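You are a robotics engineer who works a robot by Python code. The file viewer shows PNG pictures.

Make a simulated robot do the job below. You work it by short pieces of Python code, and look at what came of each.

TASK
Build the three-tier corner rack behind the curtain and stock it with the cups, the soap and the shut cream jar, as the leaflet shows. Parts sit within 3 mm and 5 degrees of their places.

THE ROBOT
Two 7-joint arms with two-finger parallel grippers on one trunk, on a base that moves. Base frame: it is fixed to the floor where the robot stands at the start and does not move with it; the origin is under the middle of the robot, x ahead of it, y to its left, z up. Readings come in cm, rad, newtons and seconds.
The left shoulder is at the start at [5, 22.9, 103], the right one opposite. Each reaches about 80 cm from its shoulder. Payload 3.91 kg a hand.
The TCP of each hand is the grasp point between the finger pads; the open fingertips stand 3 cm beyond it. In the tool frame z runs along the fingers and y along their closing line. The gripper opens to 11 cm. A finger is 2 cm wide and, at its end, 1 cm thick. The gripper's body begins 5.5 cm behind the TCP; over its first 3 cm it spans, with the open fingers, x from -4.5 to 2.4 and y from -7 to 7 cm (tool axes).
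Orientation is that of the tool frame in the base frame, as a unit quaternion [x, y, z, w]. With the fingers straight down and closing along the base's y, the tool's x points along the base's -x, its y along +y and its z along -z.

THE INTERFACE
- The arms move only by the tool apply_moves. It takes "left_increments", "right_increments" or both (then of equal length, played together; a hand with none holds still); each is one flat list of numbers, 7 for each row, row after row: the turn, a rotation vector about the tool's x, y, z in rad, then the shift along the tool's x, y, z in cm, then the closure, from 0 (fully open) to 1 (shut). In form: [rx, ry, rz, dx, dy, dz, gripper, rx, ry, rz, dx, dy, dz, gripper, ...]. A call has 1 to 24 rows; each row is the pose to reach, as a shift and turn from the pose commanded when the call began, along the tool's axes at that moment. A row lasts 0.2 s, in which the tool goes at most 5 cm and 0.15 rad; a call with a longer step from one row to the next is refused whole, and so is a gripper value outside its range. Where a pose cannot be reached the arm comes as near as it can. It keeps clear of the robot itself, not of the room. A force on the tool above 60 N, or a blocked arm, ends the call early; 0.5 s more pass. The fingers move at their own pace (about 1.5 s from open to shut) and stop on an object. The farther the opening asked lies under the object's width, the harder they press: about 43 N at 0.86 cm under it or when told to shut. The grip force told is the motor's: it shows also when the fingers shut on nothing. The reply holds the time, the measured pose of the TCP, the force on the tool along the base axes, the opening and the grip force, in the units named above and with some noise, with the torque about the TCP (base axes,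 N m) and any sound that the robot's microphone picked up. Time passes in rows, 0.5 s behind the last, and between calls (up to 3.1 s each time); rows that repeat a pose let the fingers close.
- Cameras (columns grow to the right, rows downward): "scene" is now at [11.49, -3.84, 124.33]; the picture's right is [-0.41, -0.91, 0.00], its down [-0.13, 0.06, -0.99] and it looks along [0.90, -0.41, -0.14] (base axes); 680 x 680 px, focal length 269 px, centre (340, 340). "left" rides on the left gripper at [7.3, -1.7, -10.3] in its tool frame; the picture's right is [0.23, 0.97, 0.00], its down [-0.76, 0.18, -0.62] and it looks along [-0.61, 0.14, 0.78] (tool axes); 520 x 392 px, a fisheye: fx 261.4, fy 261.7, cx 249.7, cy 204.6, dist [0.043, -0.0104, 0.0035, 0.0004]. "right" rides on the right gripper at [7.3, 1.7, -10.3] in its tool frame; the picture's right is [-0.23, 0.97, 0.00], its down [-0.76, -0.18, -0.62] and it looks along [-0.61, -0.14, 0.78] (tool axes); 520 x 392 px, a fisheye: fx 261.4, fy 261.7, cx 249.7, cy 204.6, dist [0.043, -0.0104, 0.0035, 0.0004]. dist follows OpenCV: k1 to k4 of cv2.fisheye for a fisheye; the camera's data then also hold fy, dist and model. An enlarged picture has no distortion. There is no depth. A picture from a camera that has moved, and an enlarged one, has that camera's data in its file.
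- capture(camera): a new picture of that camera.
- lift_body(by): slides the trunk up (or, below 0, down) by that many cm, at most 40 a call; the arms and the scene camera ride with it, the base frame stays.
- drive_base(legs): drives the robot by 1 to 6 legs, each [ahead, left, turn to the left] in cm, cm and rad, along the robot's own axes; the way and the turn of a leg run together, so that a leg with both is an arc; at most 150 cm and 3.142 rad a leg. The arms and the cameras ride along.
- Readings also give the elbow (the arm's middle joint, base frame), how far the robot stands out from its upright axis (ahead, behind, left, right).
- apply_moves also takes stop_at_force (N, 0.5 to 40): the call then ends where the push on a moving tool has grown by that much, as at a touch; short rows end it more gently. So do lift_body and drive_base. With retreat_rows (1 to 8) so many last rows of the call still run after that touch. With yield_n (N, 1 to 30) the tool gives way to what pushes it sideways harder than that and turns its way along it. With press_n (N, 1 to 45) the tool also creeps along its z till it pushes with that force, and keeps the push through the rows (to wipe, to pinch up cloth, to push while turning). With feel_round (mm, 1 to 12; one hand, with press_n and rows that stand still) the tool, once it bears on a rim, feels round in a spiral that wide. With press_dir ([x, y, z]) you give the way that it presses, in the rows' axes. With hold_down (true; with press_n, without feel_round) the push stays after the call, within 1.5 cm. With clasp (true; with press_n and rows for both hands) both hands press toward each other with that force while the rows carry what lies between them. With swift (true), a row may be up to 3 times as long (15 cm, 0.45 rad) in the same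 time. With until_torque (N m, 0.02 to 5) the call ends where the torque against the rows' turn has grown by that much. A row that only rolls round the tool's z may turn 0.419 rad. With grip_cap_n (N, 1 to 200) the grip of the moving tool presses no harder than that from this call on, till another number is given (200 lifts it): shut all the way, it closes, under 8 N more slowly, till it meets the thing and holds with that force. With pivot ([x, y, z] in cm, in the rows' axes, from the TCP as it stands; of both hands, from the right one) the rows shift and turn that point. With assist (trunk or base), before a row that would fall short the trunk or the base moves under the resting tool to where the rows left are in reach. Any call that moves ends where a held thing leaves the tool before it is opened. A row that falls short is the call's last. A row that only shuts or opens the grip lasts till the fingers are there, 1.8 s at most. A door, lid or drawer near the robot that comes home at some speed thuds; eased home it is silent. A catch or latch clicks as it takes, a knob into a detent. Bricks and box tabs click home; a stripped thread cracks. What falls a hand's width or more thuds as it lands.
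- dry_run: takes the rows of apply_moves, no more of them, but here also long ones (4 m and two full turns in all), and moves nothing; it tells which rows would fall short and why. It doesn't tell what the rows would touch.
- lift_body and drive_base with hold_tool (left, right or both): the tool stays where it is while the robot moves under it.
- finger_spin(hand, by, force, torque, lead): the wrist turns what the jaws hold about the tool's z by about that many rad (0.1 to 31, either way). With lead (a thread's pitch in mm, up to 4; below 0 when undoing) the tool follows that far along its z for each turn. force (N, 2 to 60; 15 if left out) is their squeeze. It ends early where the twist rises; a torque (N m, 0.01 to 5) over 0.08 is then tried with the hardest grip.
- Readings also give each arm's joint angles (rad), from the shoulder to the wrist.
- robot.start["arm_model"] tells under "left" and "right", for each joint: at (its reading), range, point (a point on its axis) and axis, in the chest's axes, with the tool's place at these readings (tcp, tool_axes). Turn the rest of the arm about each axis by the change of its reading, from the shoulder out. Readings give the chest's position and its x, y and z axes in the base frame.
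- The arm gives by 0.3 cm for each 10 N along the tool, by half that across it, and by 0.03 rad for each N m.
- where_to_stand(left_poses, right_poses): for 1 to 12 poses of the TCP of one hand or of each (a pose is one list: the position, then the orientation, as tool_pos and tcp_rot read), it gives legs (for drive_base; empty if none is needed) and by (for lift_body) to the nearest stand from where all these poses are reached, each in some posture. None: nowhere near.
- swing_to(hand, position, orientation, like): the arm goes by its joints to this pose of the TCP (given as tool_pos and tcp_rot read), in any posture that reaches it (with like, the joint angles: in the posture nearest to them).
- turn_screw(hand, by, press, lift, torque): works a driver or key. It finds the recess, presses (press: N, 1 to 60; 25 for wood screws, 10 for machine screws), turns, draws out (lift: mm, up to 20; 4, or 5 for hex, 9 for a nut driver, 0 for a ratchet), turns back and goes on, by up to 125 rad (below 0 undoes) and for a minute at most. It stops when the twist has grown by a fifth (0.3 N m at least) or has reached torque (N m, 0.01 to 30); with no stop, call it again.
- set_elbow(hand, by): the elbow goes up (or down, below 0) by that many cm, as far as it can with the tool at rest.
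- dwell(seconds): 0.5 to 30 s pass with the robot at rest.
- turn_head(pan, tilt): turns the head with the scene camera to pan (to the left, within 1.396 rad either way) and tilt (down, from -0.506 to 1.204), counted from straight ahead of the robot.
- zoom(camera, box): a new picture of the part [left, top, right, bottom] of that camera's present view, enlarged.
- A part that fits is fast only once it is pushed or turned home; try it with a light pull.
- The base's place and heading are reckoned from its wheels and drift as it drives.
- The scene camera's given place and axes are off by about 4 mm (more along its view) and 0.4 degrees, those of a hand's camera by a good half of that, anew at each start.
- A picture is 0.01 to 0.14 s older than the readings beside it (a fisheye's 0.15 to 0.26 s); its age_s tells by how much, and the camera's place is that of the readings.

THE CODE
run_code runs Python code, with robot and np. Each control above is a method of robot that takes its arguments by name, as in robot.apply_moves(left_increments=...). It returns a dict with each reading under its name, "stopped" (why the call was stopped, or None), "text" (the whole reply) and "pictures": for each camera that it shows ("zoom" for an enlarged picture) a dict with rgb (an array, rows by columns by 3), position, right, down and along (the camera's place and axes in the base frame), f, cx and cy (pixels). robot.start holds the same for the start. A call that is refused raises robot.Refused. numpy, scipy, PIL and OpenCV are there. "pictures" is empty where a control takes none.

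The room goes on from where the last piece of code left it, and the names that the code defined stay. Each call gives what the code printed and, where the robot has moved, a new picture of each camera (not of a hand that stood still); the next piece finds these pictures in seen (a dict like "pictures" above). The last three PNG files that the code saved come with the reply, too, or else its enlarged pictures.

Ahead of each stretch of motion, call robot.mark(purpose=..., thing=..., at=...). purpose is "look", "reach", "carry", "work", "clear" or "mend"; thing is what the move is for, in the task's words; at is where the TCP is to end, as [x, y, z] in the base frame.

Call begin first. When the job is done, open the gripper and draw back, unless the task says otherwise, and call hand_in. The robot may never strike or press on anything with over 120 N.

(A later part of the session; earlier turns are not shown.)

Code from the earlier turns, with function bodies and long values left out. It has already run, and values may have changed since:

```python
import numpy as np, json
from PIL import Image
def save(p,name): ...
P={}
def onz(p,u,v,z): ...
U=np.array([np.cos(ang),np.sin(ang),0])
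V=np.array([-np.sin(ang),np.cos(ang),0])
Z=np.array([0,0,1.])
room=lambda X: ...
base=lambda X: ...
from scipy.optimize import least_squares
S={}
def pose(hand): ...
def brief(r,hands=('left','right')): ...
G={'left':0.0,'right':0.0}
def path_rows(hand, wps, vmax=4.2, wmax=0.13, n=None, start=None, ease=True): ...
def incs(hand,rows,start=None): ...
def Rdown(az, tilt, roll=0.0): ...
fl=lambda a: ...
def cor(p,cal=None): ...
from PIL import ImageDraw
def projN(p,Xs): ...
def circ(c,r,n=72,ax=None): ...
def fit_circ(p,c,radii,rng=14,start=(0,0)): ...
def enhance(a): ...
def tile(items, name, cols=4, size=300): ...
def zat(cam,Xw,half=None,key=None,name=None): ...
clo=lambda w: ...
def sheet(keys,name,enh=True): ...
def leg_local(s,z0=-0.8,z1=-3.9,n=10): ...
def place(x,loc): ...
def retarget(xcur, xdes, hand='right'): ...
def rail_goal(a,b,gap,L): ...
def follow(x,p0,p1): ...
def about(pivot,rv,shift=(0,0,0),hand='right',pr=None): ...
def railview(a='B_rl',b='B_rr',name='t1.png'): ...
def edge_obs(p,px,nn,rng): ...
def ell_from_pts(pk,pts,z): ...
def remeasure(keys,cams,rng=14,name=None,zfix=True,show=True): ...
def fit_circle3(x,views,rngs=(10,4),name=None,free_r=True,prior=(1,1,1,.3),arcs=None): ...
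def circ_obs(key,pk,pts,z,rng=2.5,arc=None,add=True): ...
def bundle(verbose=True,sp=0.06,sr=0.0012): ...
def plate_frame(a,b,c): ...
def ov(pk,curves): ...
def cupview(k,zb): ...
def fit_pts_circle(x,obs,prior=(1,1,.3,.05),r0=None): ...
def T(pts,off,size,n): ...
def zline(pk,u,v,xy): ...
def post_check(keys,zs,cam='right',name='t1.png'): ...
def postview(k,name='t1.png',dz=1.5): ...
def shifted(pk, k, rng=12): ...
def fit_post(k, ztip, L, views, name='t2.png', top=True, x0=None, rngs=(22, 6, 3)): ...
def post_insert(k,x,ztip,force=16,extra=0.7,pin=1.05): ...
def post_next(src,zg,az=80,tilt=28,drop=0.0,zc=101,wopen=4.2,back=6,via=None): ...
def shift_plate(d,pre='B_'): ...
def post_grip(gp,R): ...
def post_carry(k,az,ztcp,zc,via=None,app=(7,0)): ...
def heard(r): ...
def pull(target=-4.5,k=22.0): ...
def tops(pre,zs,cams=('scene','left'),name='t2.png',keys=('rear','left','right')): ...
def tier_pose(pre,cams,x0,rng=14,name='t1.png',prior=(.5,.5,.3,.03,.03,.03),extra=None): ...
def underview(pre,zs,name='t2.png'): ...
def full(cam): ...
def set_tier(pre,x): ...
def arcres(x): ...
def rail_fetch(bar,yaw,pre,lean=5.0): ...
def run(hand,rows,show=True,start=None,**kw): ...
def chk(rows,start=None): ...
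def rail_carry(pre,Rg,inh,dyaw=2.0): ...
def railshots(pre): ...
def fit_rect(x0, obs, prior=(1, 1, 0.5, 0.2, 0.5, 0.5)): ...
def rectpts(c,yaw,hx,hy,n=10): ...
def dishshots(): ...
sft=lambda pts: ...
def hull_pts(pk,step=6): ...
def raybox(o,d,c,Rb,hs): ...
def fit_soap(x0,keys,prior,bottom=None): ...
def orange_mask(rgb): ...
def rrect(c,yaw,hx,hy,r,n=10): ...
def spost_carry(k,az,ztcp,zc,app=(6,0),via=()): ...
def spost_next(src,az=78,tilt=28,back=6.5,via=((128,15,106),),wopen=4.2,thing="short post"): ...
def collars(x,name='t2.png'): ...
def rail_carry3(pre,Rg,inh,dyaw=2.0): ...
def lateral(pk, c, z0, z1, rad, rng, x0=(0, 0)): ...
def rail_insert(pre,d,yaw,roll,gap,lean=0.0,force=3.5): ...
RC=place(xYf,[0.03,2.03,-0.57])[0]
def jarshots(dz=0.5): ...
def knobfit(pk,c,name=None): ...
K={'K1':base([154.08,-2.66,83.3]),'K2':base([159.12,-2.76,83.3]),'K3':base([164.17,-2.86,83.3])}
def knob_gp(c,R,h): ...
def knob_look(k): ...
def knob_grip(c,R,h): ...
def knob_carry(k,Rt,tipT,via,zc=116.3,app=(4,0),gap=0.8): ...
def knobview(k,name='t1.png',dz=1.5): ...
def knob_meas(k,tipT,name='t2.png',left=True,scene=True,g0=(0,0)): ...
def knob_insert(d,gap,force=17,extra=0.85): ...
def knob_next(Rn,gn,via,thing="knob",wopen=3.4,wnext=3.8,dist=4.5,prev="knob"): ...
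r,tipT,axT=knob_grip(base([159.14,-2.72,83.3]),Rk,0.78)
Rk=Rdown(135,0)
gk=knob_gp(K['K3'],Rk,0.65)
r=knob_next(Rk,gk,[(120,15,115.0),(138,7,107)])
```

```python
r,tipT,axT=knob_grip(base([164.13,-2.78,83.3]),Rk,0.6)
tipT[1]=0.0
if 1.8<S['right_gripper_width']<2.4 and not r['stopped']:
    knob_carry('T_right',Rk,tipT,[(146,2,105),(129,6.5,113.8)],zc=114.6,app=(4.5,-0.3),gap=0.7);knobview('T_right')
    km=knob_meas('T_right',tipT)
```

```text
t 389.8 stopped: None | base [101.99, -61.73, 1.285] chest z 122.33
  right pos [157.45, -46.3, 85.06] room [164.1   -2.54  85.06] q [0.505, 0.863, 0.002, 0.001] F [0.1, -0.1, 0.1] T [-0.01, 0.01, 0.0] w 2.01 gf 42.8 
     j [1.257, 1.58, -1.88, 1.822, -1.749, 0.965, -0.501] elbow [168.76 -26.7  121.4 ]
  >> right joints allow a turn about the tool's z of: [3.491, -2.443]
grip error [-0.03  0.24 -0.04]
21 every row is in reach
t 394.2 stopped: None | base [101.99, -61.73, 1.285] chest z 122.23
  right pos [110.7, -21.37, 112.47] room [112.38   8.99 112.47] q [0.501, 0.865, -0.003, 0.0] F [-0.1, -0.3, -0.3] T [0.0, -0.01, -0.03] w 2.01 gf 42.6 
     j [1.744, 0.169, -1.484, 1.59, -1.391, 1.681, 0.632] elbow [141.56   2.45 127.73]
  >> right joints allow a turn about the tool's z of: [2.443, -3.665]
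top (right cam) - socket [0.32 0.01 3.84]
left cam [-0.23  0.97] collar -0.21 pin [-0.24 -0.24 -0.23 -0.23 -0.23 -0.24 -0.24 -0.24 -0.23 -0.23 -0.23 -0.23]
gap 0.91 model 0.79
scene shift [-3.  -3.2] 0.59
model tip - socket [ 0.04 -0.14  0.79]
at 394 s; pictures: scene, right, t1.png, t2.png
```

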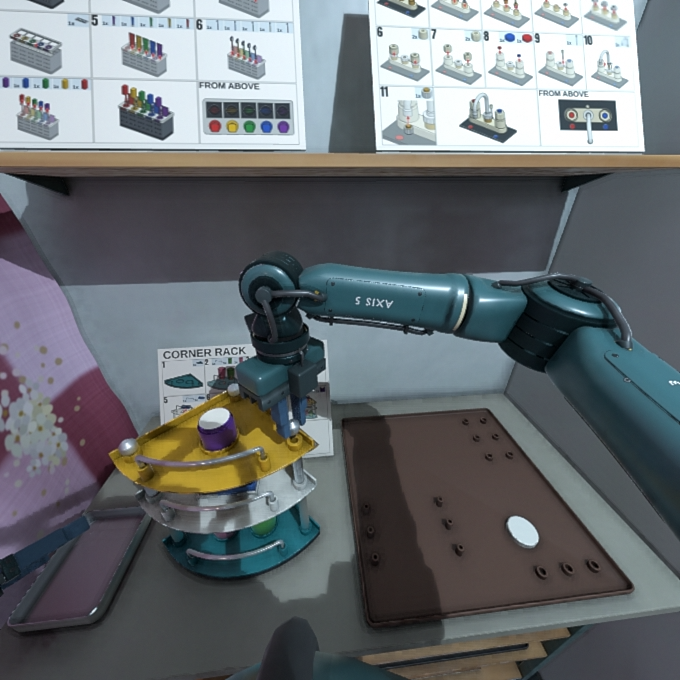

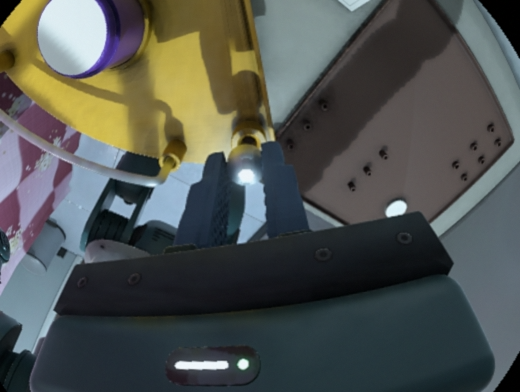

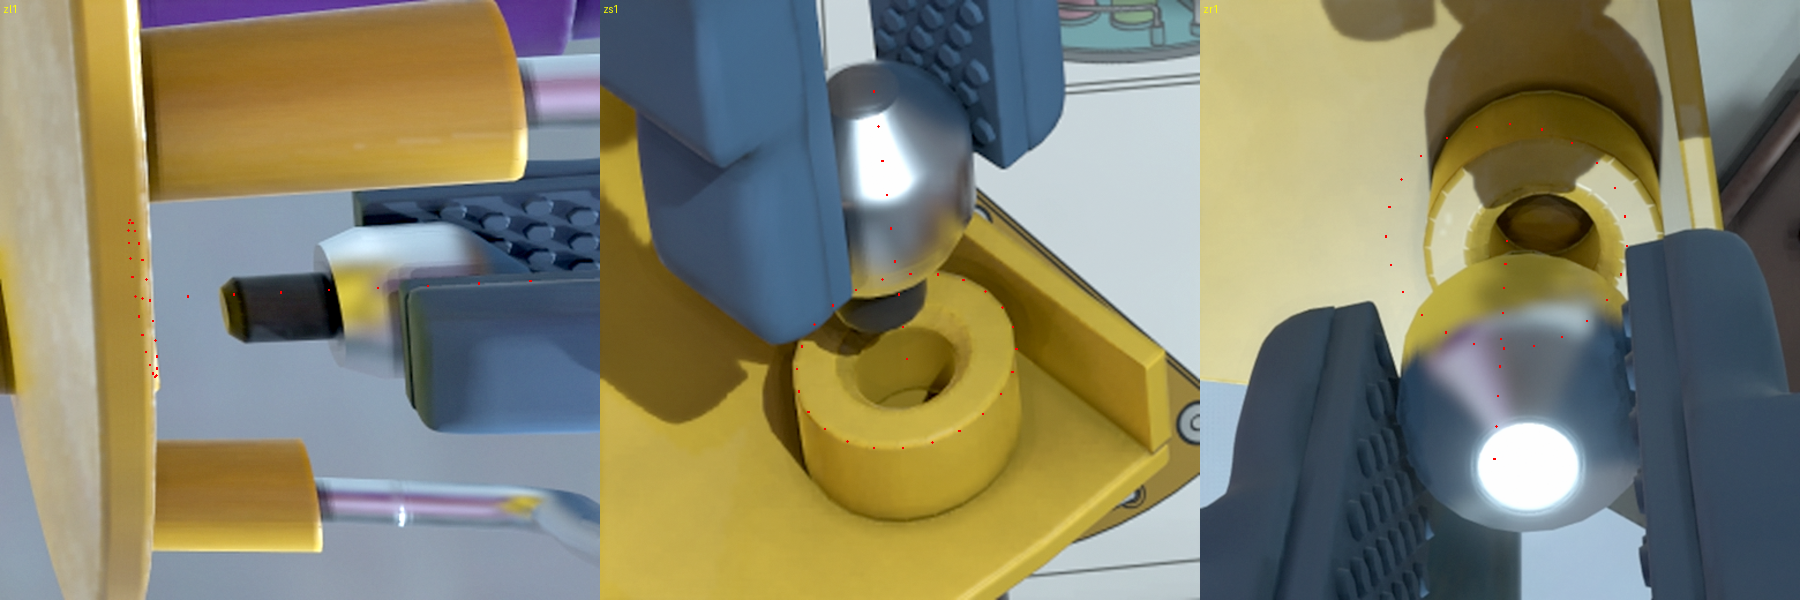

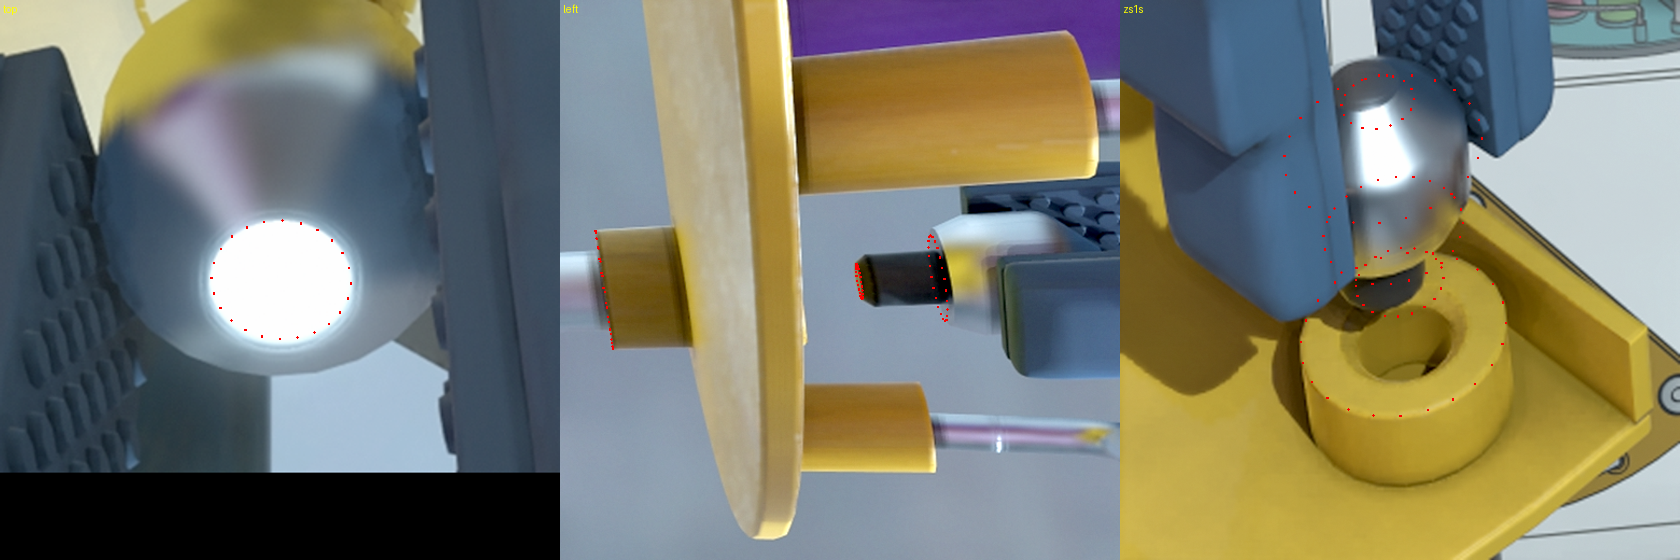

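```python
r=knob_insert((0.16,0.07),0.88,force=16,extra=0.8);knobview('T_right',dz=0.8)
```

```text
seat at 110.54 [112.54   9.06]
t 396.5 stopped: None | base [101.99, -61.73, 1.285] chest z 122.38
  right pos [110.85, -21.44, 110.5] room [112.55   8.96 110.5 ] q [0.502, 0.865, -0.002, -0.001] F [-0.2, 0.4, 10.2] T [-0.03, -0.09, 0.0] w 2.01 gf 42.8 
     j [1.712, 0.178, -1.51, 1.609, -1.426, 1.649, 0.637] elbow [141.73   3.11 126.69]
  >> right joints allow a turn about the tool's z of: [2.967, -3.665]
  >> heard: snap
['heard: snap']
at 397 s; pictures: scene, right, t1.png
```

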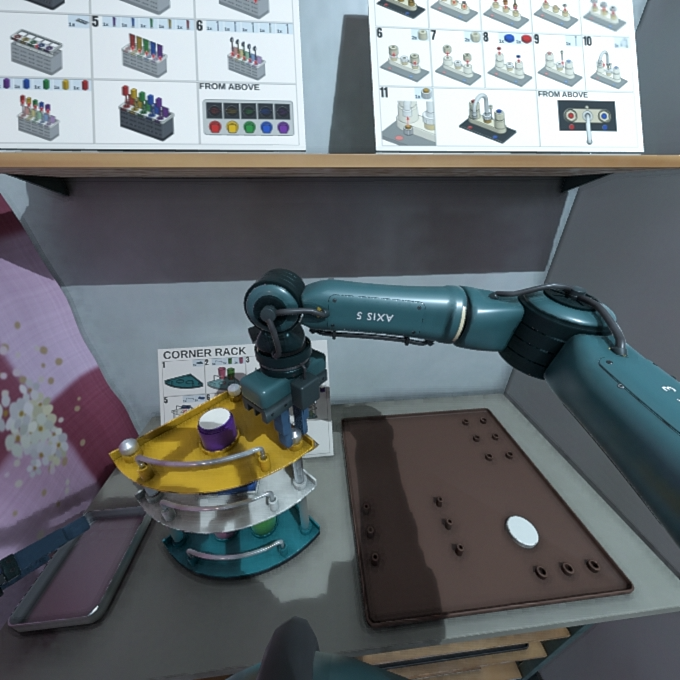

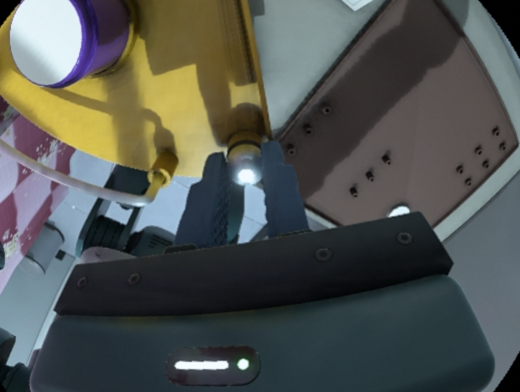

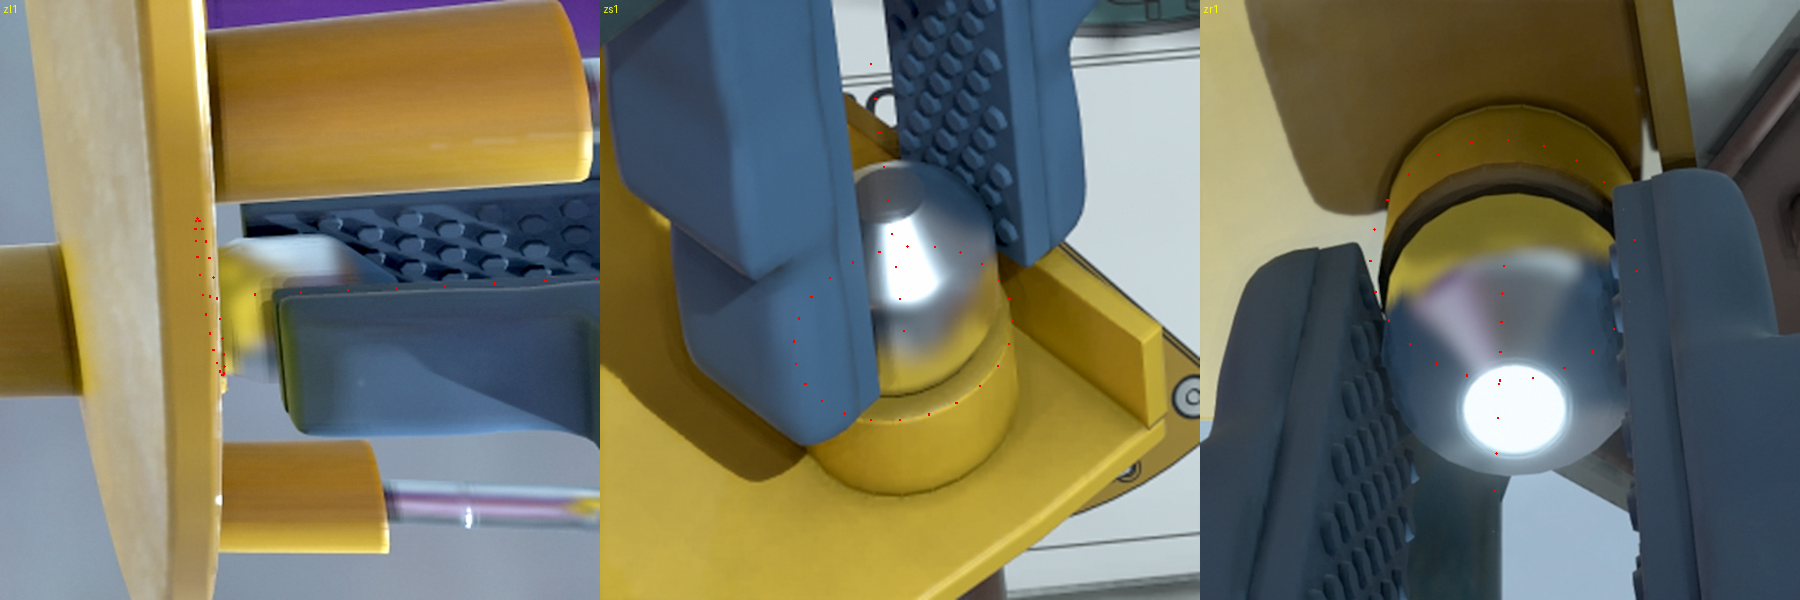

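```python
Rl=Rdown(135,0);gl=base([155.18,3.9,83.7])
r=knob_next(Rl,gl,[(132,7,109.5)],thing="jar lid",wnext=7.0,dist=4.5)
full('right');zat('right',base([155.18,3.9,81.2]),70,'zl_r2')
px,o,s,cv=fit_circ(P['zl_r2'],base([155.18,3.9,81.3]),[2.55,(2.68,-0.13)],rng=20);print('lid',room(onz(cor(P['zl_r2']),*px,81.3)),s)
tile([(P['zl_r2'],px,200,[a[::2] for a in cv],'lid')],'a.png',cols=1,size=500)
full('scene');zat('scene',RC+4*Z,36,'zjar_s');JT=RC.copy();JT[2]=105.72+4.65
px,o,s,cv=fit_circ(P['zjar_s'],JT,[2.17],rng=20);print('jar top scene',room(onz(cor(P['zjar_s']),*px,JT[2])),s)
xr,it1=fit_circle3([100.45,11.33,106.3,2.66],['zjar_s'],rngs=(6,3),prior=(1,1,.01,.01),arcs=[(200,340)]);print('ring scene',xr)
tile([(P['zjar_s'],px,250,[cv[0][::2]],'jar')]+it1,'b.png',cols=2,size=500)
```

```text
21 every row is in reach
t 401.6 stopped: None | base [101.99, -61.73, 1.285] chest z 122.48
  right pos [150.64, -37.77, 87.71] room [155.25   3.86  87.71] q [0.502, 0.865, 0.002, 0.003] F [0.2, 0.0, -0.6] T [0.01, 0.0, 0.02] w 7.01 gf 0.2 
     j [1.232, 1.36, -1.705, 1.883, -1.801, 1.154, -0.227] elbow [167.89 -20.51 119.26]
  >> right joints allow a turn about the tool's z of: [3.142, -2.793]
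lid [155.27   3.72  81.3 ] 1.2018294155651361
jar top scene [100.57  11.43 110.37] 1.3482416279861127
ring scene [100.41  11.44 106.3    2.75]
at 402 s; pictures: scene, right, a.png, b.png
```

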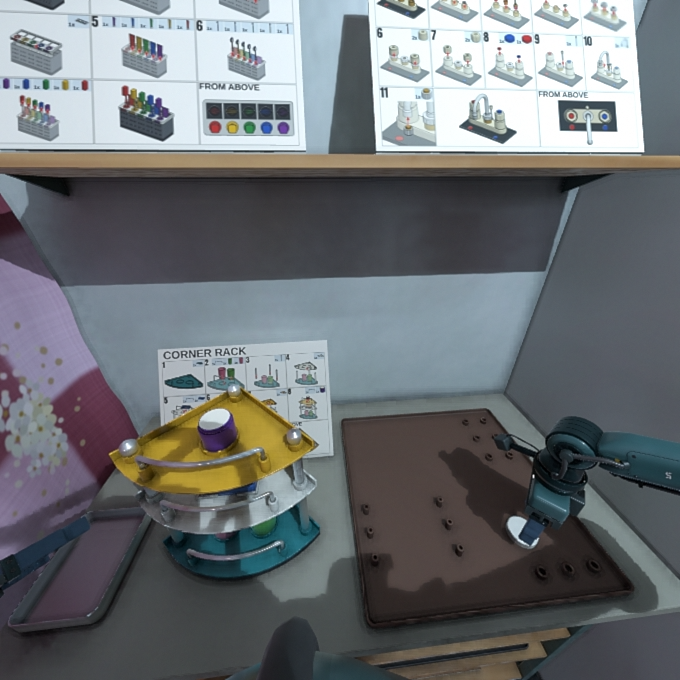

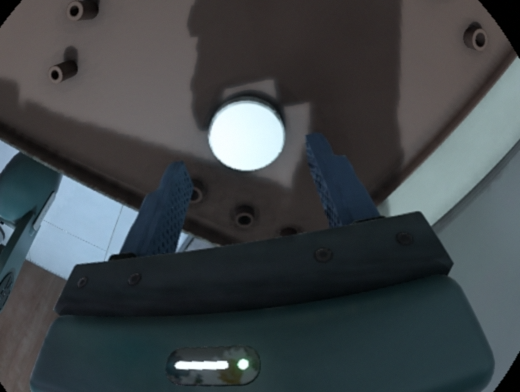

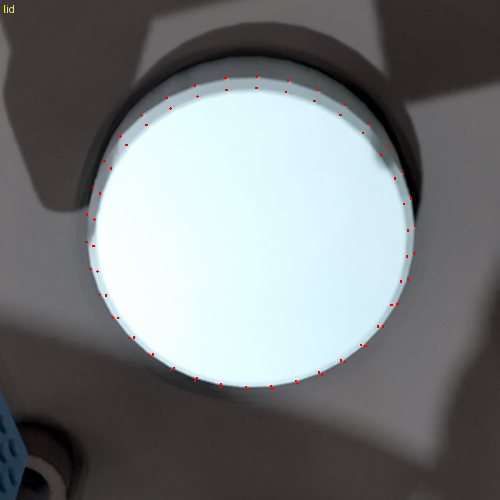

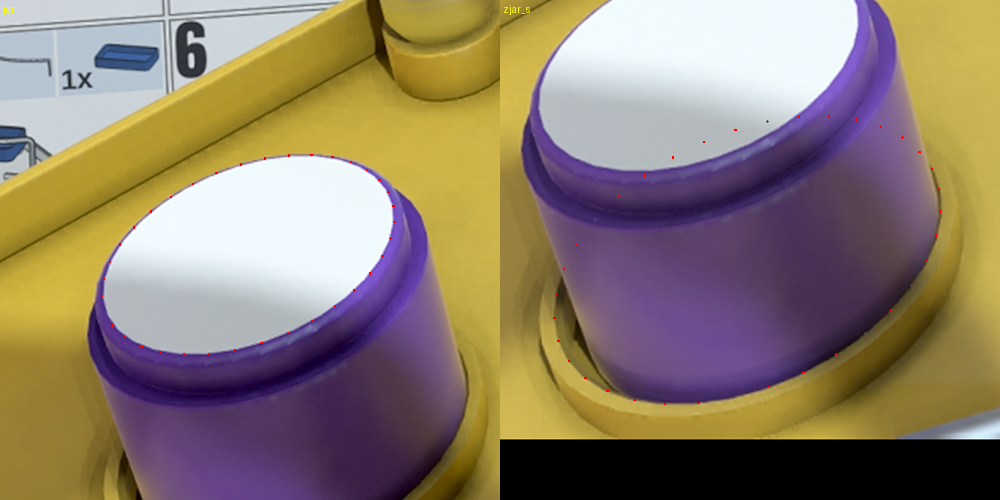

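```python
gl=base([155.24,3.8,83.72])
rows=path_rows('right',[(gl,Rl,clo(6.7))],vmax=1.7);rows+=[rows[-1],rows[-1],(gl,Rl,1.0)]
r=run('right',rows,grip_cap_n=30);PL=pose('right')
JT=base([100.63,11.35,110.37])
def lidshots():
    for c in('left','right','scene'):full(c)
    zat('right',JT+0.5*Z,70,'zr1');zat('scene',JT+0.3*Z,34,'zs1');zat('left',JT,30,'zl1')
    tile([ov('zr1',[]),ov('zs1',[]),ov('zl1',[JT+np.outer(np.arange(-2,3,.5),Z)])],'t1.png',cols=3,size=600)
if 5.0<S['right_gripper_width']<5.6 and not r['stopped']:
    p,R=PL;hov=JT+base([0.15,-0.15,0]);hov[2]=110.37+0.75+(p[2]-80.25)
    robot.mark(purpose="carry", thing="jar lid", at=fl(hov-[0,0,1.5]))
    rows=[(p+[0,0,d],R,1.0) for d in (0.4,1.6)]
    rows+=path_rows('right',[(base([153,4.5,92]),R),(base([136,8.5,110]),R),(base([119,11,115.8]),R),(hov+4*U+[0,0,1.0],R),(hov,R)],start=rows[-1][:2],vmax=4.0)
    rows+=[rows[-1]]*2
    if chk(rows): r=run('right',rows);lidshots()
```

```text
t 404.2 stopped: None | base [101.99, -61.73, 1.285] chest z 122.76
  right pos [150.53, -37.84, 83.89] room [155.17   3.76  83.89] q [0.505, 0.863, -0.001, -0.004] F [0.4, 0.0, -0.2] T [0.02, 0.0, -0.02] w 5.16 gf 25.8 
     j [1.176, 1.3, -1.766, 1.798, -1.824, 1.037, -0.223] elbow [167.29 -18.92 118.28]
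  >> right joints allow a turn about the tool's z of: [3.142, -2.793]
23 every row is in reach
t 409.0 stopped: None | base [101.99, -61.73, 1.285] chest z 122.74
  right pos [100.0, -15.95, 114.53] room [100.63  11.35 114.53] q [0.506, 0.863, 0.0, -0.003] F [-0.6, 0.7, 0.0] T [0.02, -0.01, 0.0] w 5.16 gf 25.3 
     j [1.791, -0.25, -1.489, 1.037, -1.398, 1.696, 0.51] elbow [128.91   1.18 129.4 ]
  >> right joints allow a turn about the tool's z of: [2.443, -3.491]
at 409 s; pictures: scene, right, t1.png
```

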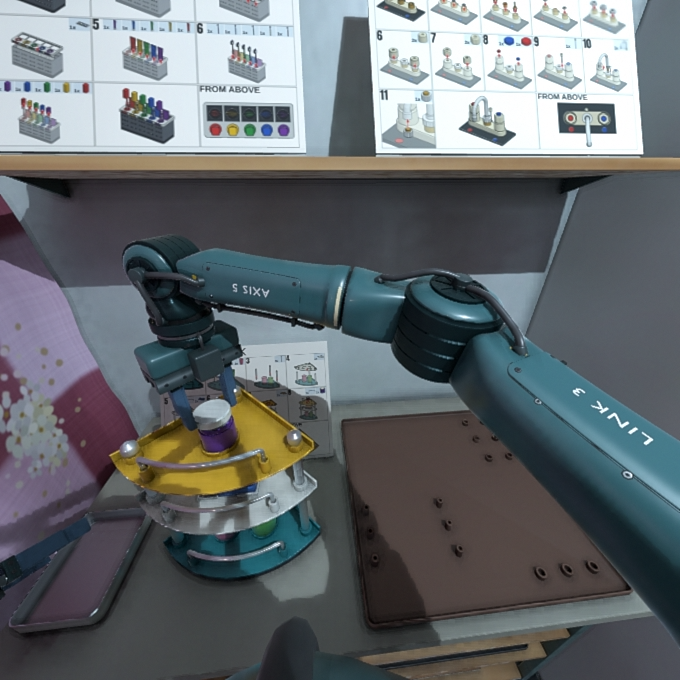

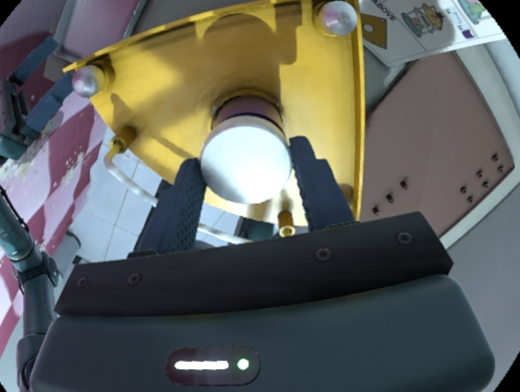

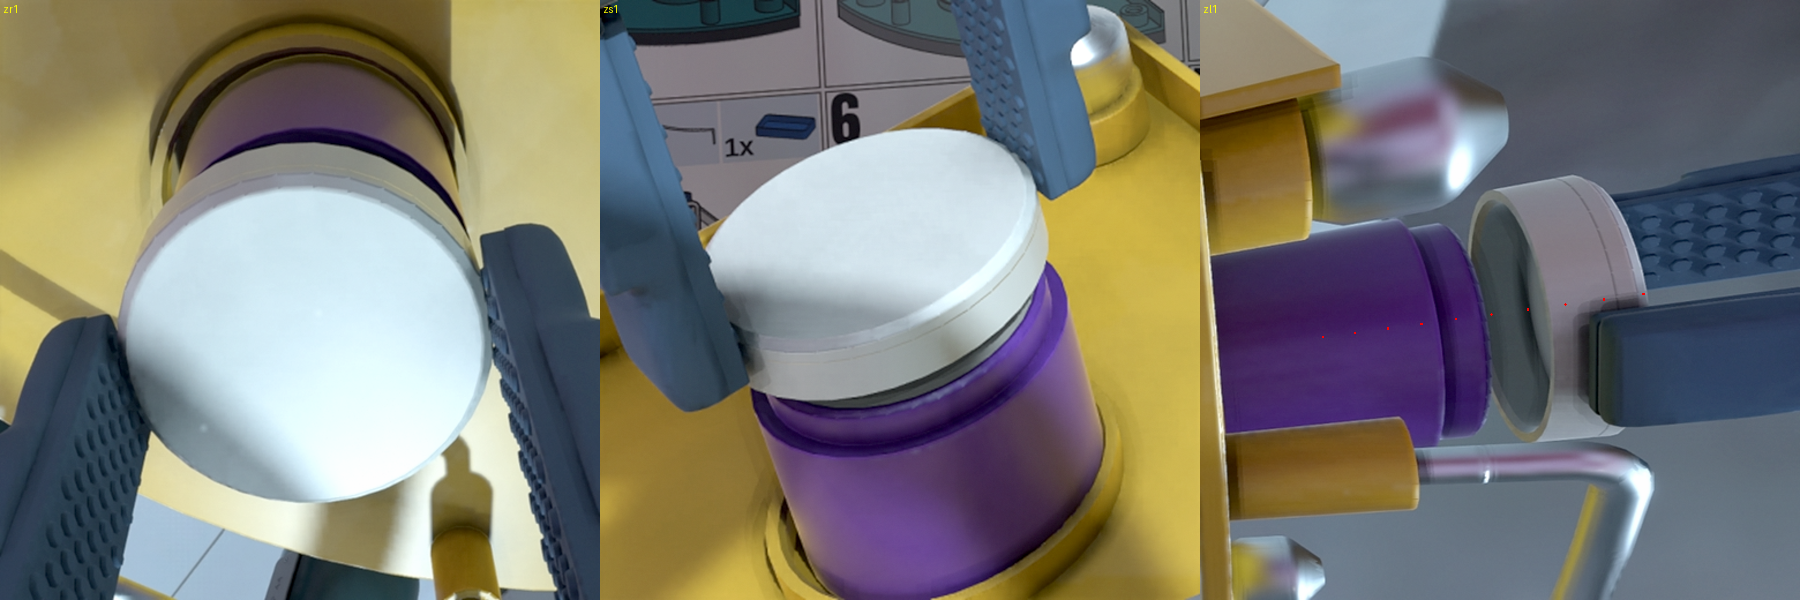

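```python
def fit_body(x,segs,rngs=(14,6,3),prior=(1,1,.5,.06,.06),name=None,shift=None,dims=None):
    # x: u,v,z,du/dz,dv/dz ; segs: (pic,height,radius,arc from,arc to)
    x=np.array(x,float);xi=x.copy()
    def pts(x,h,r,a0,a1,pk):
        ax=base([x[3],x[4],1.]);ax/=np.linalg.norm(ax);t=np.radians(np.linspace(a0,a1,max(8,int((a1-a0)/6))));a=U-ax*(U@ax);a/=np.linalg.norm(a);b=np.cross(ax,a)
        return base(x[:3])+h*ax+r*(np.outer(np.cos(t),a)+np.outer(np.sin(t),b))+(base(shift[pk]) if shift and pk in shift else 0)
    for rng in rngs:
        ob=[]
        for pk,h,r,a0,a1 in segs:
            pc=cor(P[pk]);px=projN(pc,pts(x,h,r,a0,a1,pk));t=np.gradient(px,axis=0);t/=np.linalg.norm(t,axis=1)[:,None];ob.append((pc,edge_obs(P[pk],px,np.c_[t[:,1],-t[:,0]],rng)))
        def res(x):
            r_=[]
            for (pk,h,r,a0,a1),(pc,o) in zip(segs,ob):
                px=projN(pc,pts(x,h,r,a0,a1,pk));sc=np.linalg.norm(base(x[:3])-pc['position'])/pc['f']/0.03
                r_+=[(px[i]-q)@n*sc for i,q,n,_ in o]
            return np.r_[r_,(x-xi)/prior]
        s=least_squares(res,x,loss='cauchy');x=s.x
    print('body',x[:3].round(2),'tilt',np.degrees(x[3:]).round(1),'cost',round(s.cost,1))
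    return x,{pk:[pts(x,h,r,a0,a1,pk)[::2] for pk2,h,r,a0,a1 in segs if pk2==pk] for pk in set(s_[0] for s_ in segs)}
fix=(1,1,.01,.001,.001)
xjs,c1=fit_body([100.57,11.43,110.37,0,0],[('zs1',-0.68,2.53,235,370),('zs1',0,2.17,260,330)],rngs=(6,3),prior=fix)
xjl,c2=fit_body([100.63,11.2,110.37,0,0],[('zl1',-0.68,2.53,120,280),('zl1',-0.08,2.3,120,280)],rngs=(8,3),prior=(.02,1,.3,.001,.001))
xjr,c3=fit_body([100.85,11.3,110.37,0,0],[('zr1',-0.68,2.53,80,190)],rngs=(10,4),prior=fix)
xls,d1=fit_body([100.4,11.6,110.9,0,0],[('zs1',0.0,2.68,235,375),('zs1',1.05,2.56,50,170)],prior=(1,1,.01,.001,.001))
xll,d2=fit_body([100.6,11.4,110.9,0,0],[('zl1',0.0,2.68,0,354),('zl1',1.0,2.62,130,230)],prior=(.02,1,.3,.06,.06))
xlr,d3=fit_body([100.65,11.4,110.9,0,0],[('zr1',0.0,2.68,80,190),('zr1',1.05,2.56,250,380)],prior=(1,1,.01,.001,.001))
tile([ov('zr1',c3['zr1']+d3['zr1']),ov('zs1',c1['zs1']+d1['zs1']),ov('zl1',c2['zl1']+d2['zl1'])],'a.png',cols=3,size=620)
```

```text
body [100.62  11.36 110.37] tilt [-0.  0.] cost 5.1
body [100.63  11.13 110.35] tilt [0. 0.] cost 30.6
body [100.77  11.12 110.37] tilt [ 0. -0.] cost 7.2
body [100.49  11.31 111.26] tilt [ 0.  -0.8] cost 8.0
body [100.6   11.46 110.99] tilt [-2.7  1.4] cost 53.6
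body [100.67  11.45 111.17] tilt [0. 0.] cost 7.3
at 409 s; pictures: a.png
```

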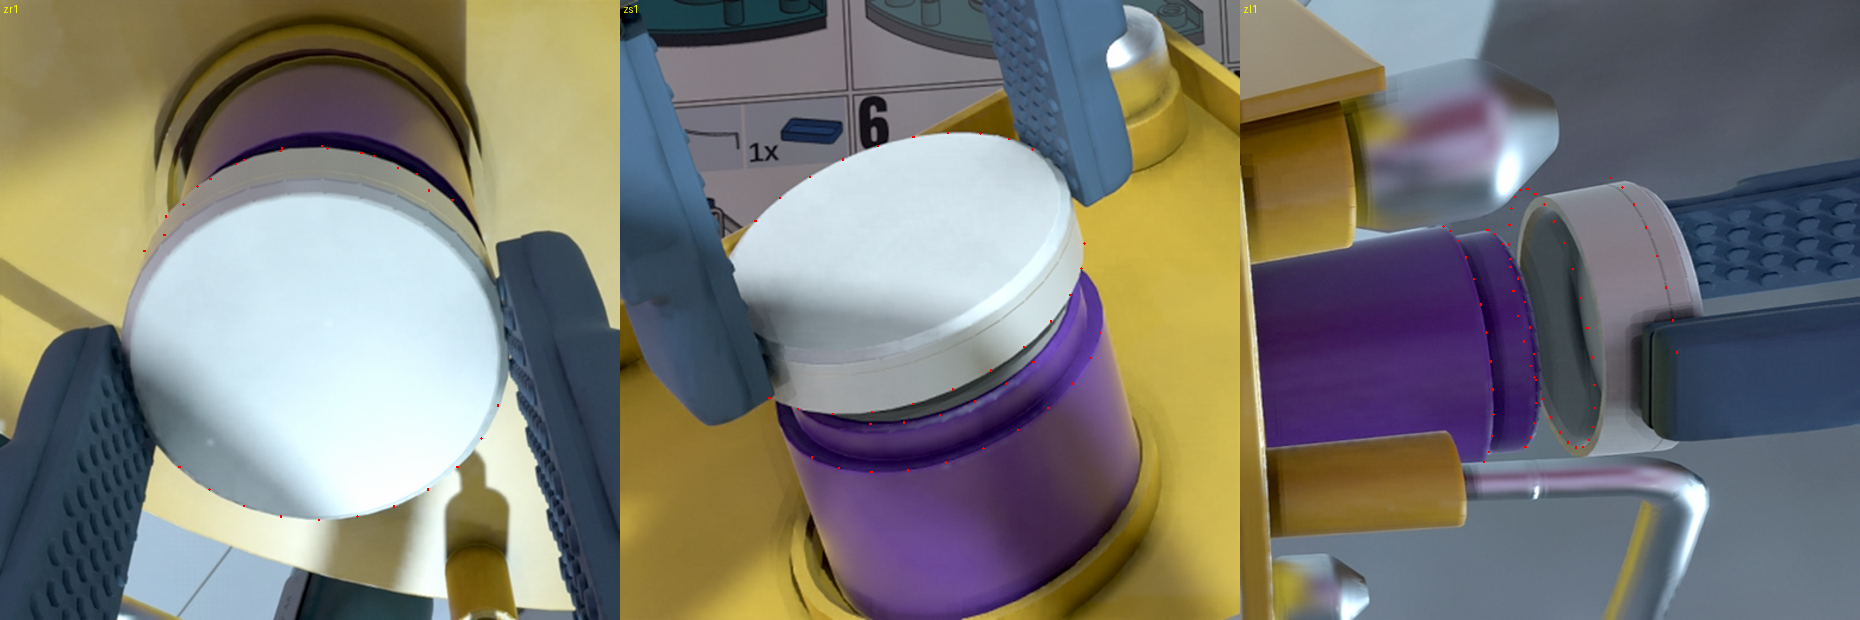

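```python
save(P['zl1'],'b.png')
k_=520/620
def rimfit(pk,pts,x0,prior):
    pc=cor(P[pk]);x0=np.array(x0,float)
    def cur(x):
        ax=base([x[3],x[4],1.]);ax/=np.linalg.norm(ax);return projN(pc,circ(base(x[:3]),x[5],720,ax))
    def res(x):
        c=cur(x);return np.r_[[np.min(np.linalg.norm(c-q,axis=1)) for q in pts],(x-x0)/prior]
    s=least_squares(res,x0,diff_step=1e-4);print(s.x[:3].round(2),np.degrees(s.x[3:5]).round(1),s.x[5].round(2),s.fun[:len(pts)].round(1));return s.x,cur(s.x)
im=Image.fromarray(enhance(P['zl1']['rgb'])).crop((180,130,420,400)).resize((960,1080),Image.BICUBIC);d=ImageDraw.Draw(im)
for gx in range(180,420,20): d.line([((gx-180+.5)*4,0),((gx-180+.5)*4,8)],fill='red');d.text(((gx-180)*4,10),str(gx),fill='red')
for gy in range(140,400,20): d.line([(0,(gy-130+.5)*4),(8,(gy-130+.5)*4)],fill='red');d.text((10,(gy-130)*4),str(gy),fill='red')
im.save('b.png')
```

```text
at 409 s; pictures: b.png
```

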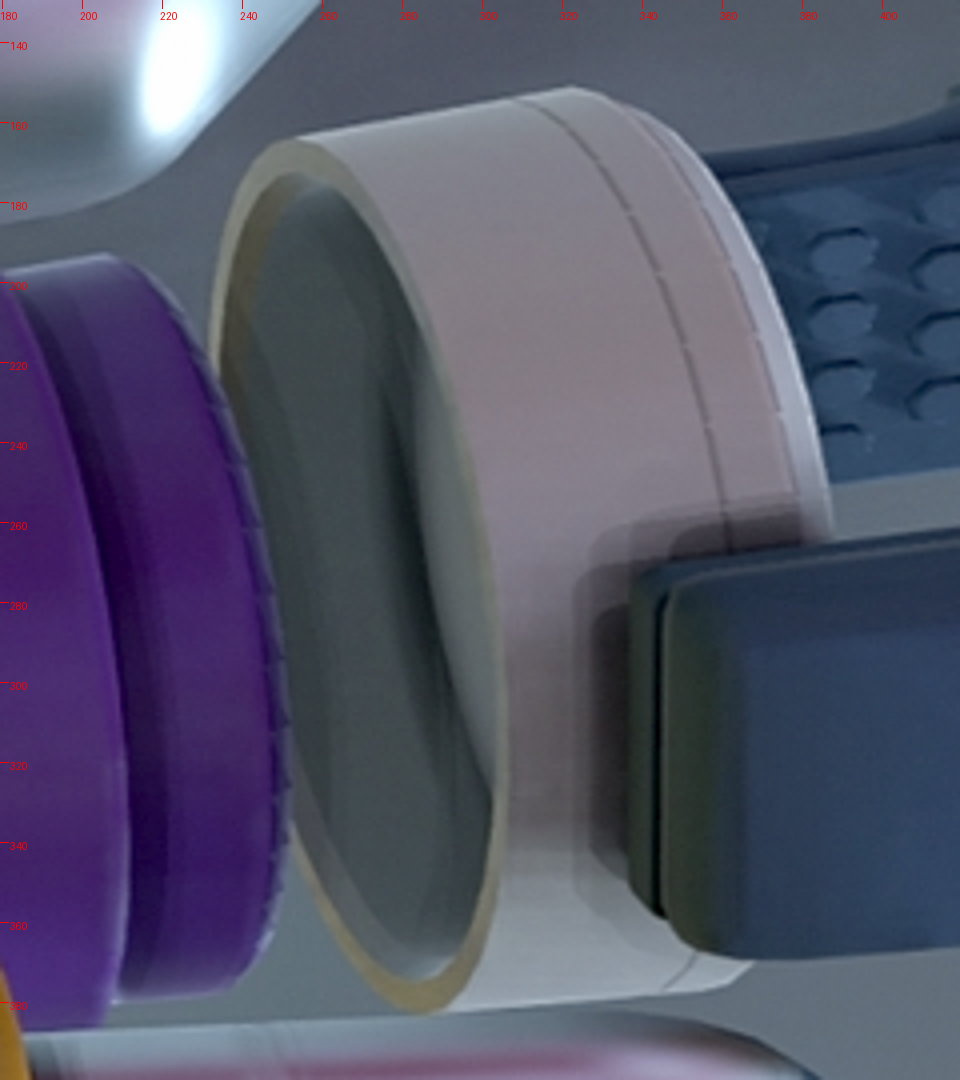

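```python
cv_=lambda L:[np.array([180+x/4-0.5,130+y/4-0.5]) for x,y in L]
lidp=cv_([(298,137),(262,155),(235,195),(218,255),(210,330),(295,870),(330,935),(375,990),(425,1013),(465,990),(492,925),(507,820),(508,700),(497,560),(478,460),(440,345),(400,245),(350,165)])
xl_,c=rimfit('zl1',lidp,[100.55,11.3,111.1,0,0,2.64],(.02,1,.5,.1,.1,.1))
neckp=cv_([(108,254),(145,275),(185,330),(215,395),(245,490),(270,600),(287,710),(290,810),(280,900),(262,950),(232,986)])
xn_,c2_=rimfit('zl1',neckp,[100.63,11.15,110.3,0,0,2.3],(.02,1,.5,.01,.01,.1))
zl=xl_[2]-(xn_[2]+0.07-110.37);rl=xl_[5];print('lid bottom',zl,rl)
fx=(1,1,.0005,.0005,.0005)
xls,d1=fit_body([100.45,11.45,zl,0,0],[('zs1',0.0,rl,235,375)],prior=fx,rngs=(8,4))
xlr,d3=fit_body([100.65,11.4,zl,0,0],[('zr1',0.0,rl,80,190)],prior=fx,rngs=(8,4))
tile([ov('zr1',c3['zr1']+d3['zr1']),ov('zs1',c1['zs1']+d1['zs1'])],'a.png',cols=2,size=620)
```

```text
[100.55  11.24 111.06] [0.1 0.1] 2.66 [0.3 0.8 0.3 0.3 0.6 0.5 0.2 0.4 0.1 0.7 0.3 0.2 0.4 0.7 0.8 0.8 0.6 0.2]
[100.63  11.13 110.3 ] [0.4 0.6] 2.27 [0.3 0.5 0.3 0.1 0.3 0.2 0.8 0.6 0.2 0.7 0.1]
lid bottom 111.05870807773205 2.6592288419033543
body [100.42  11.46 111.06] tilt [-0.  0.] cost 0.4
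body [100.67  11.43 111.06] tilt [-0. -0.] cost 0.9
at 409 s; pictures: a.png
```

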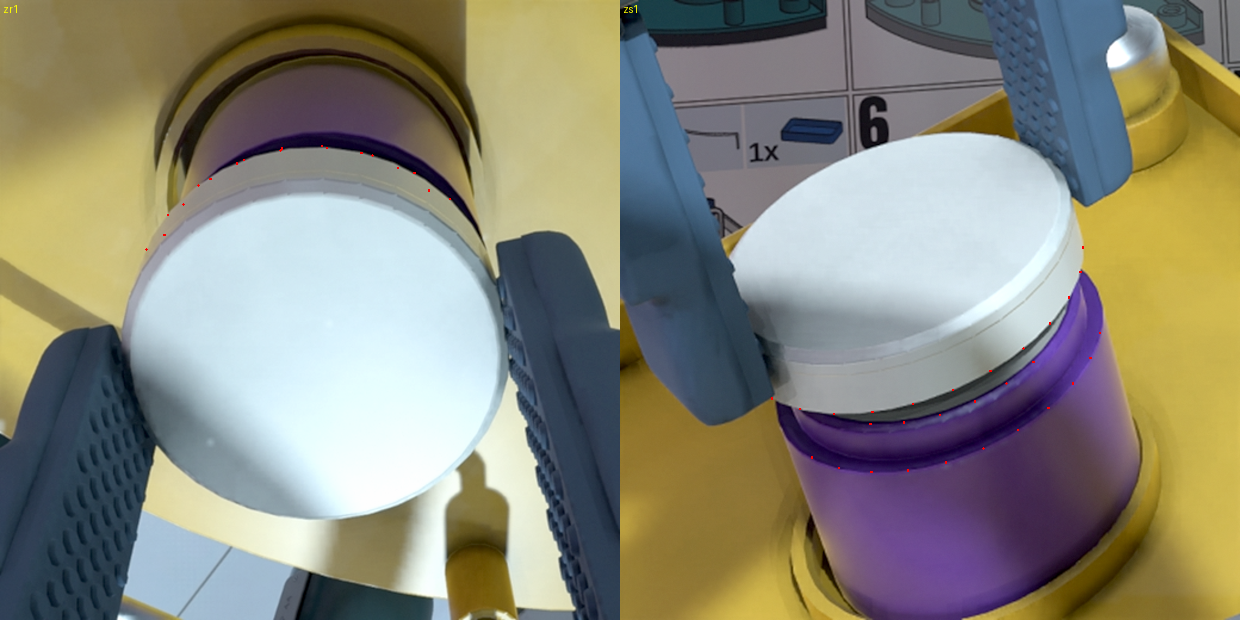

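```python
p,R=pose('right');p1=p+base([0.17,-0.10,-0.44])
robot.mark(purpose="work", thing="jar lid", at=fl(p1-[0,0,0.93]))
rows=[((p+p1)/2+[0,0,0.1],R,1.0),(p1,R,1.0),(p1,R,1.0)]+[(p1-[0,0,t],R,1.0) for t in (0.15,0.3,0.5,0.7,0.9,1.15,1.4,1.6,1.6)]
print(room(p1),'seat',p1[2]-0.93);r=run('right',rows,stop_at_force=15);print(heard(r));lidshots()
```

```text
[100.8   11.25 114.09] seat 113.16
t 411.5 stopped: None | base [101.99, -61.73, 1.285] chest z 122.78
  right pos [100.18, -16.17, 113.05] room [100.86  11.19 113.05] q [0.507, 0.862, -0.001, -0.004] F [0.0, 0.0, 14.7] T [-0.02, 0.03, 0.02] w 5.16 gf 25.5 
     j [1.765, -0.236, -1.504, 1.07, -1.414, 1.67, 0.524] elbow [128.98   1.62 128.51]
  >> right joints allow a turn about the tool's z of: [2.443, -3.491]
  >> heard: snap
['heard: snap']
at 412 s; pictures: scene, right, t1.png
```

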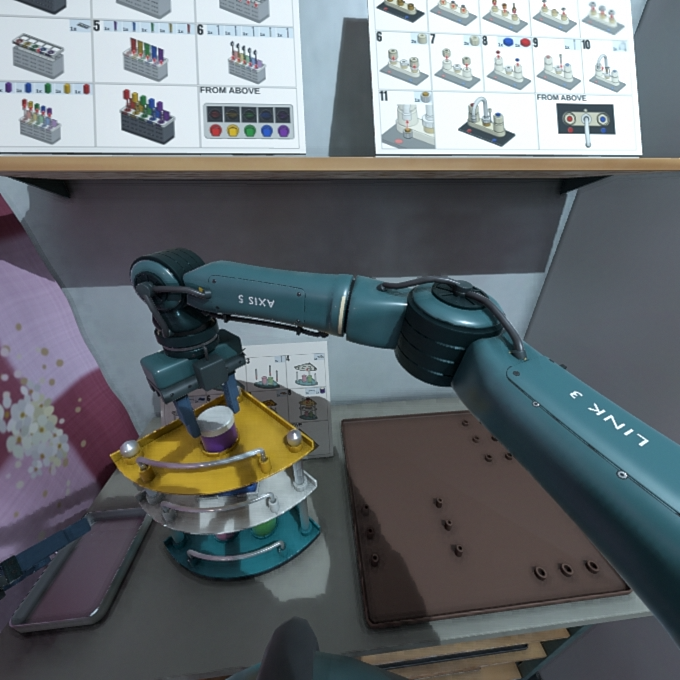

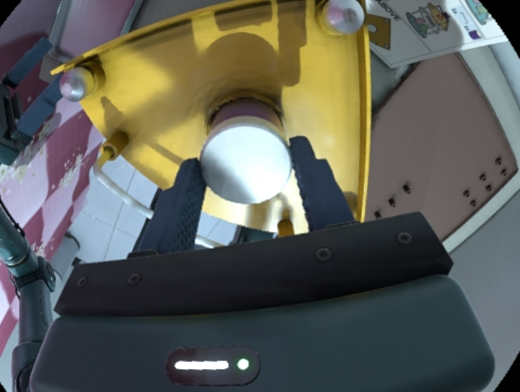

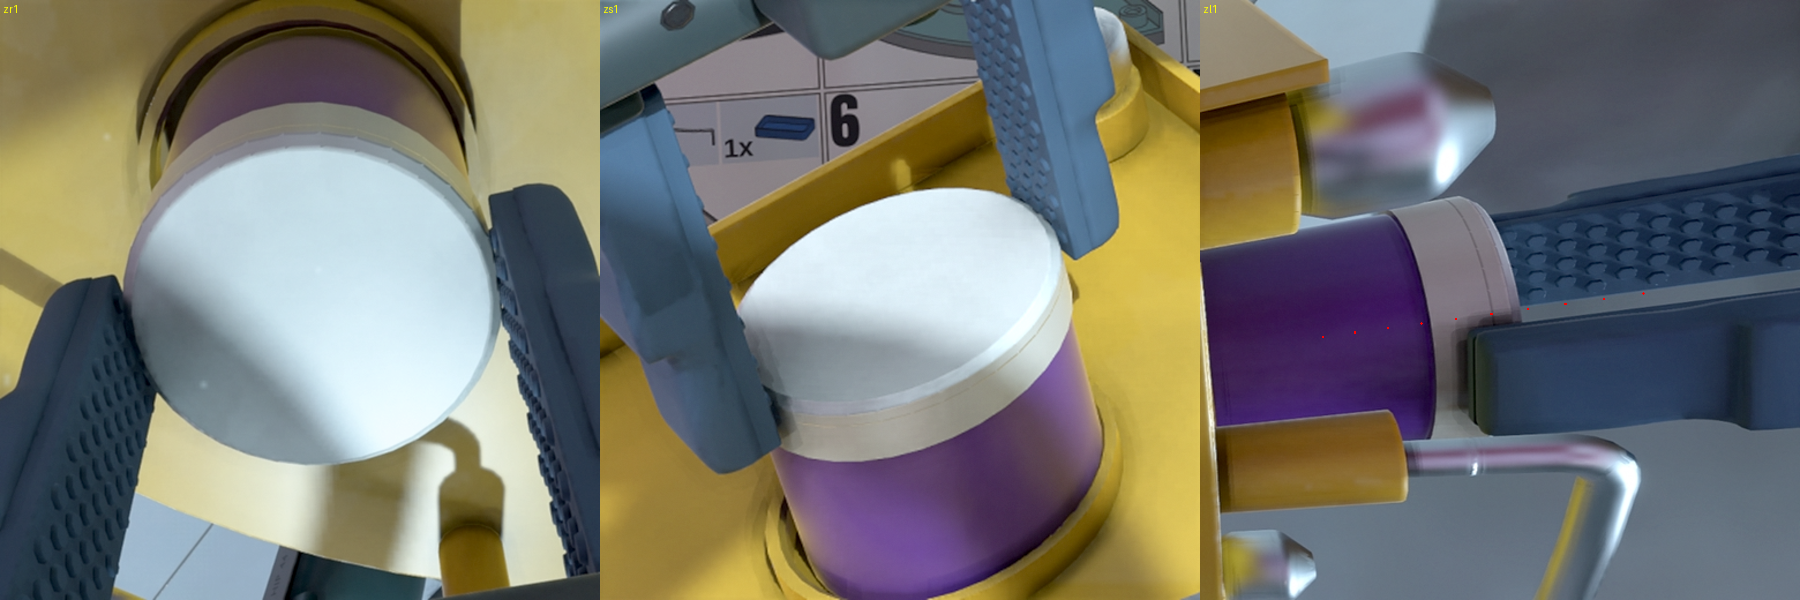

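```python
p,R=pose('right');F=np.array(S['right_force']);pl,Rl_=pose('left')
end=base([127,-3,117])
robot.mark(purpose="clear", thing="jar lid", at=fl(end))
p1=p+base([-0.04,0,(F[2])/22*0.95])
rows=[(p1,R,1.0),(p1,R,clo(6.8))];G['right']=clo(6.8)
b=p+[0,0,3.6]
rows+=path_rows('right',[(b,R,clo(7.2))],vmax=2.2,ease=False,start=(p1,R));n0=len(rows)
rows+=path_rows('right',[(b+4*U-2*V+[0,0,1.0],R,clo(8.5)),(end,R,0.0)],start=rows[-1][:2],vmax=3.8)
n=len(rows)-n0
lrows=[(pl,Rl_,0.0)]*n0+path_rows('left',[(pl-8*V+1.0*Z,Rl_,0.0)],n=n)
kw=dict(right_increments=incs('right',rows),left_increments=incs('left',lrows))
t=robot.dry_run(**kw)['text'];print(len(rows),t)
if 'every row' in t:
    r=robot.apply_moves(**kw);G['right']=0.0;brief(r)
    for c in('left','right','scene'):full(c)
    zat('scene',base([100.5,11,97]),125,'zfin_s');zat('left',base([98,11,96]),130,'zfin_l');sheet(['zfin_s','zfin_l'],'a.png')
```

```text
14 every row is in reach
t 414.9 stopped: None | base [101.99, -61.73, 1.285] chest z 122.61
  left pos [72.09, -25.74, 96.89] room [76.35 -5.54 96.89] q [0.571, 0.621, 0.537, -0.023] F [-0.2, 0.4, 0.5] T [0.02, -0.02, 0.03] w 10.98 gf 0.0 
     j [-0.834, 0.25, 0.88, 2.265, -1.461, 1.014, -0.276] elbow [ 82.49 -47.78 101.84]
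  right pos [121.69, -36.78, 116.41] room [127.09  -2.92 116.41] q [0.506, 0.862, 0.0, -0.002] F [-0.3, -0.1, -0.5] T [-0.01, 0.0, -0.04] w 10.98 gf 0.0 
     j [1.791, 0.688, -1.3, 2.253, -1.176, 1.768, 0.833] elbow [156.58  -3.5  128.73]
  >> left joints allow a turn about the tool's z of: [2.618, -3.316]
  >> right joints allow a turn about the tool's z of: [2.269, -3.84]
at 415 s; pictures: scene, right, left, a.png
```

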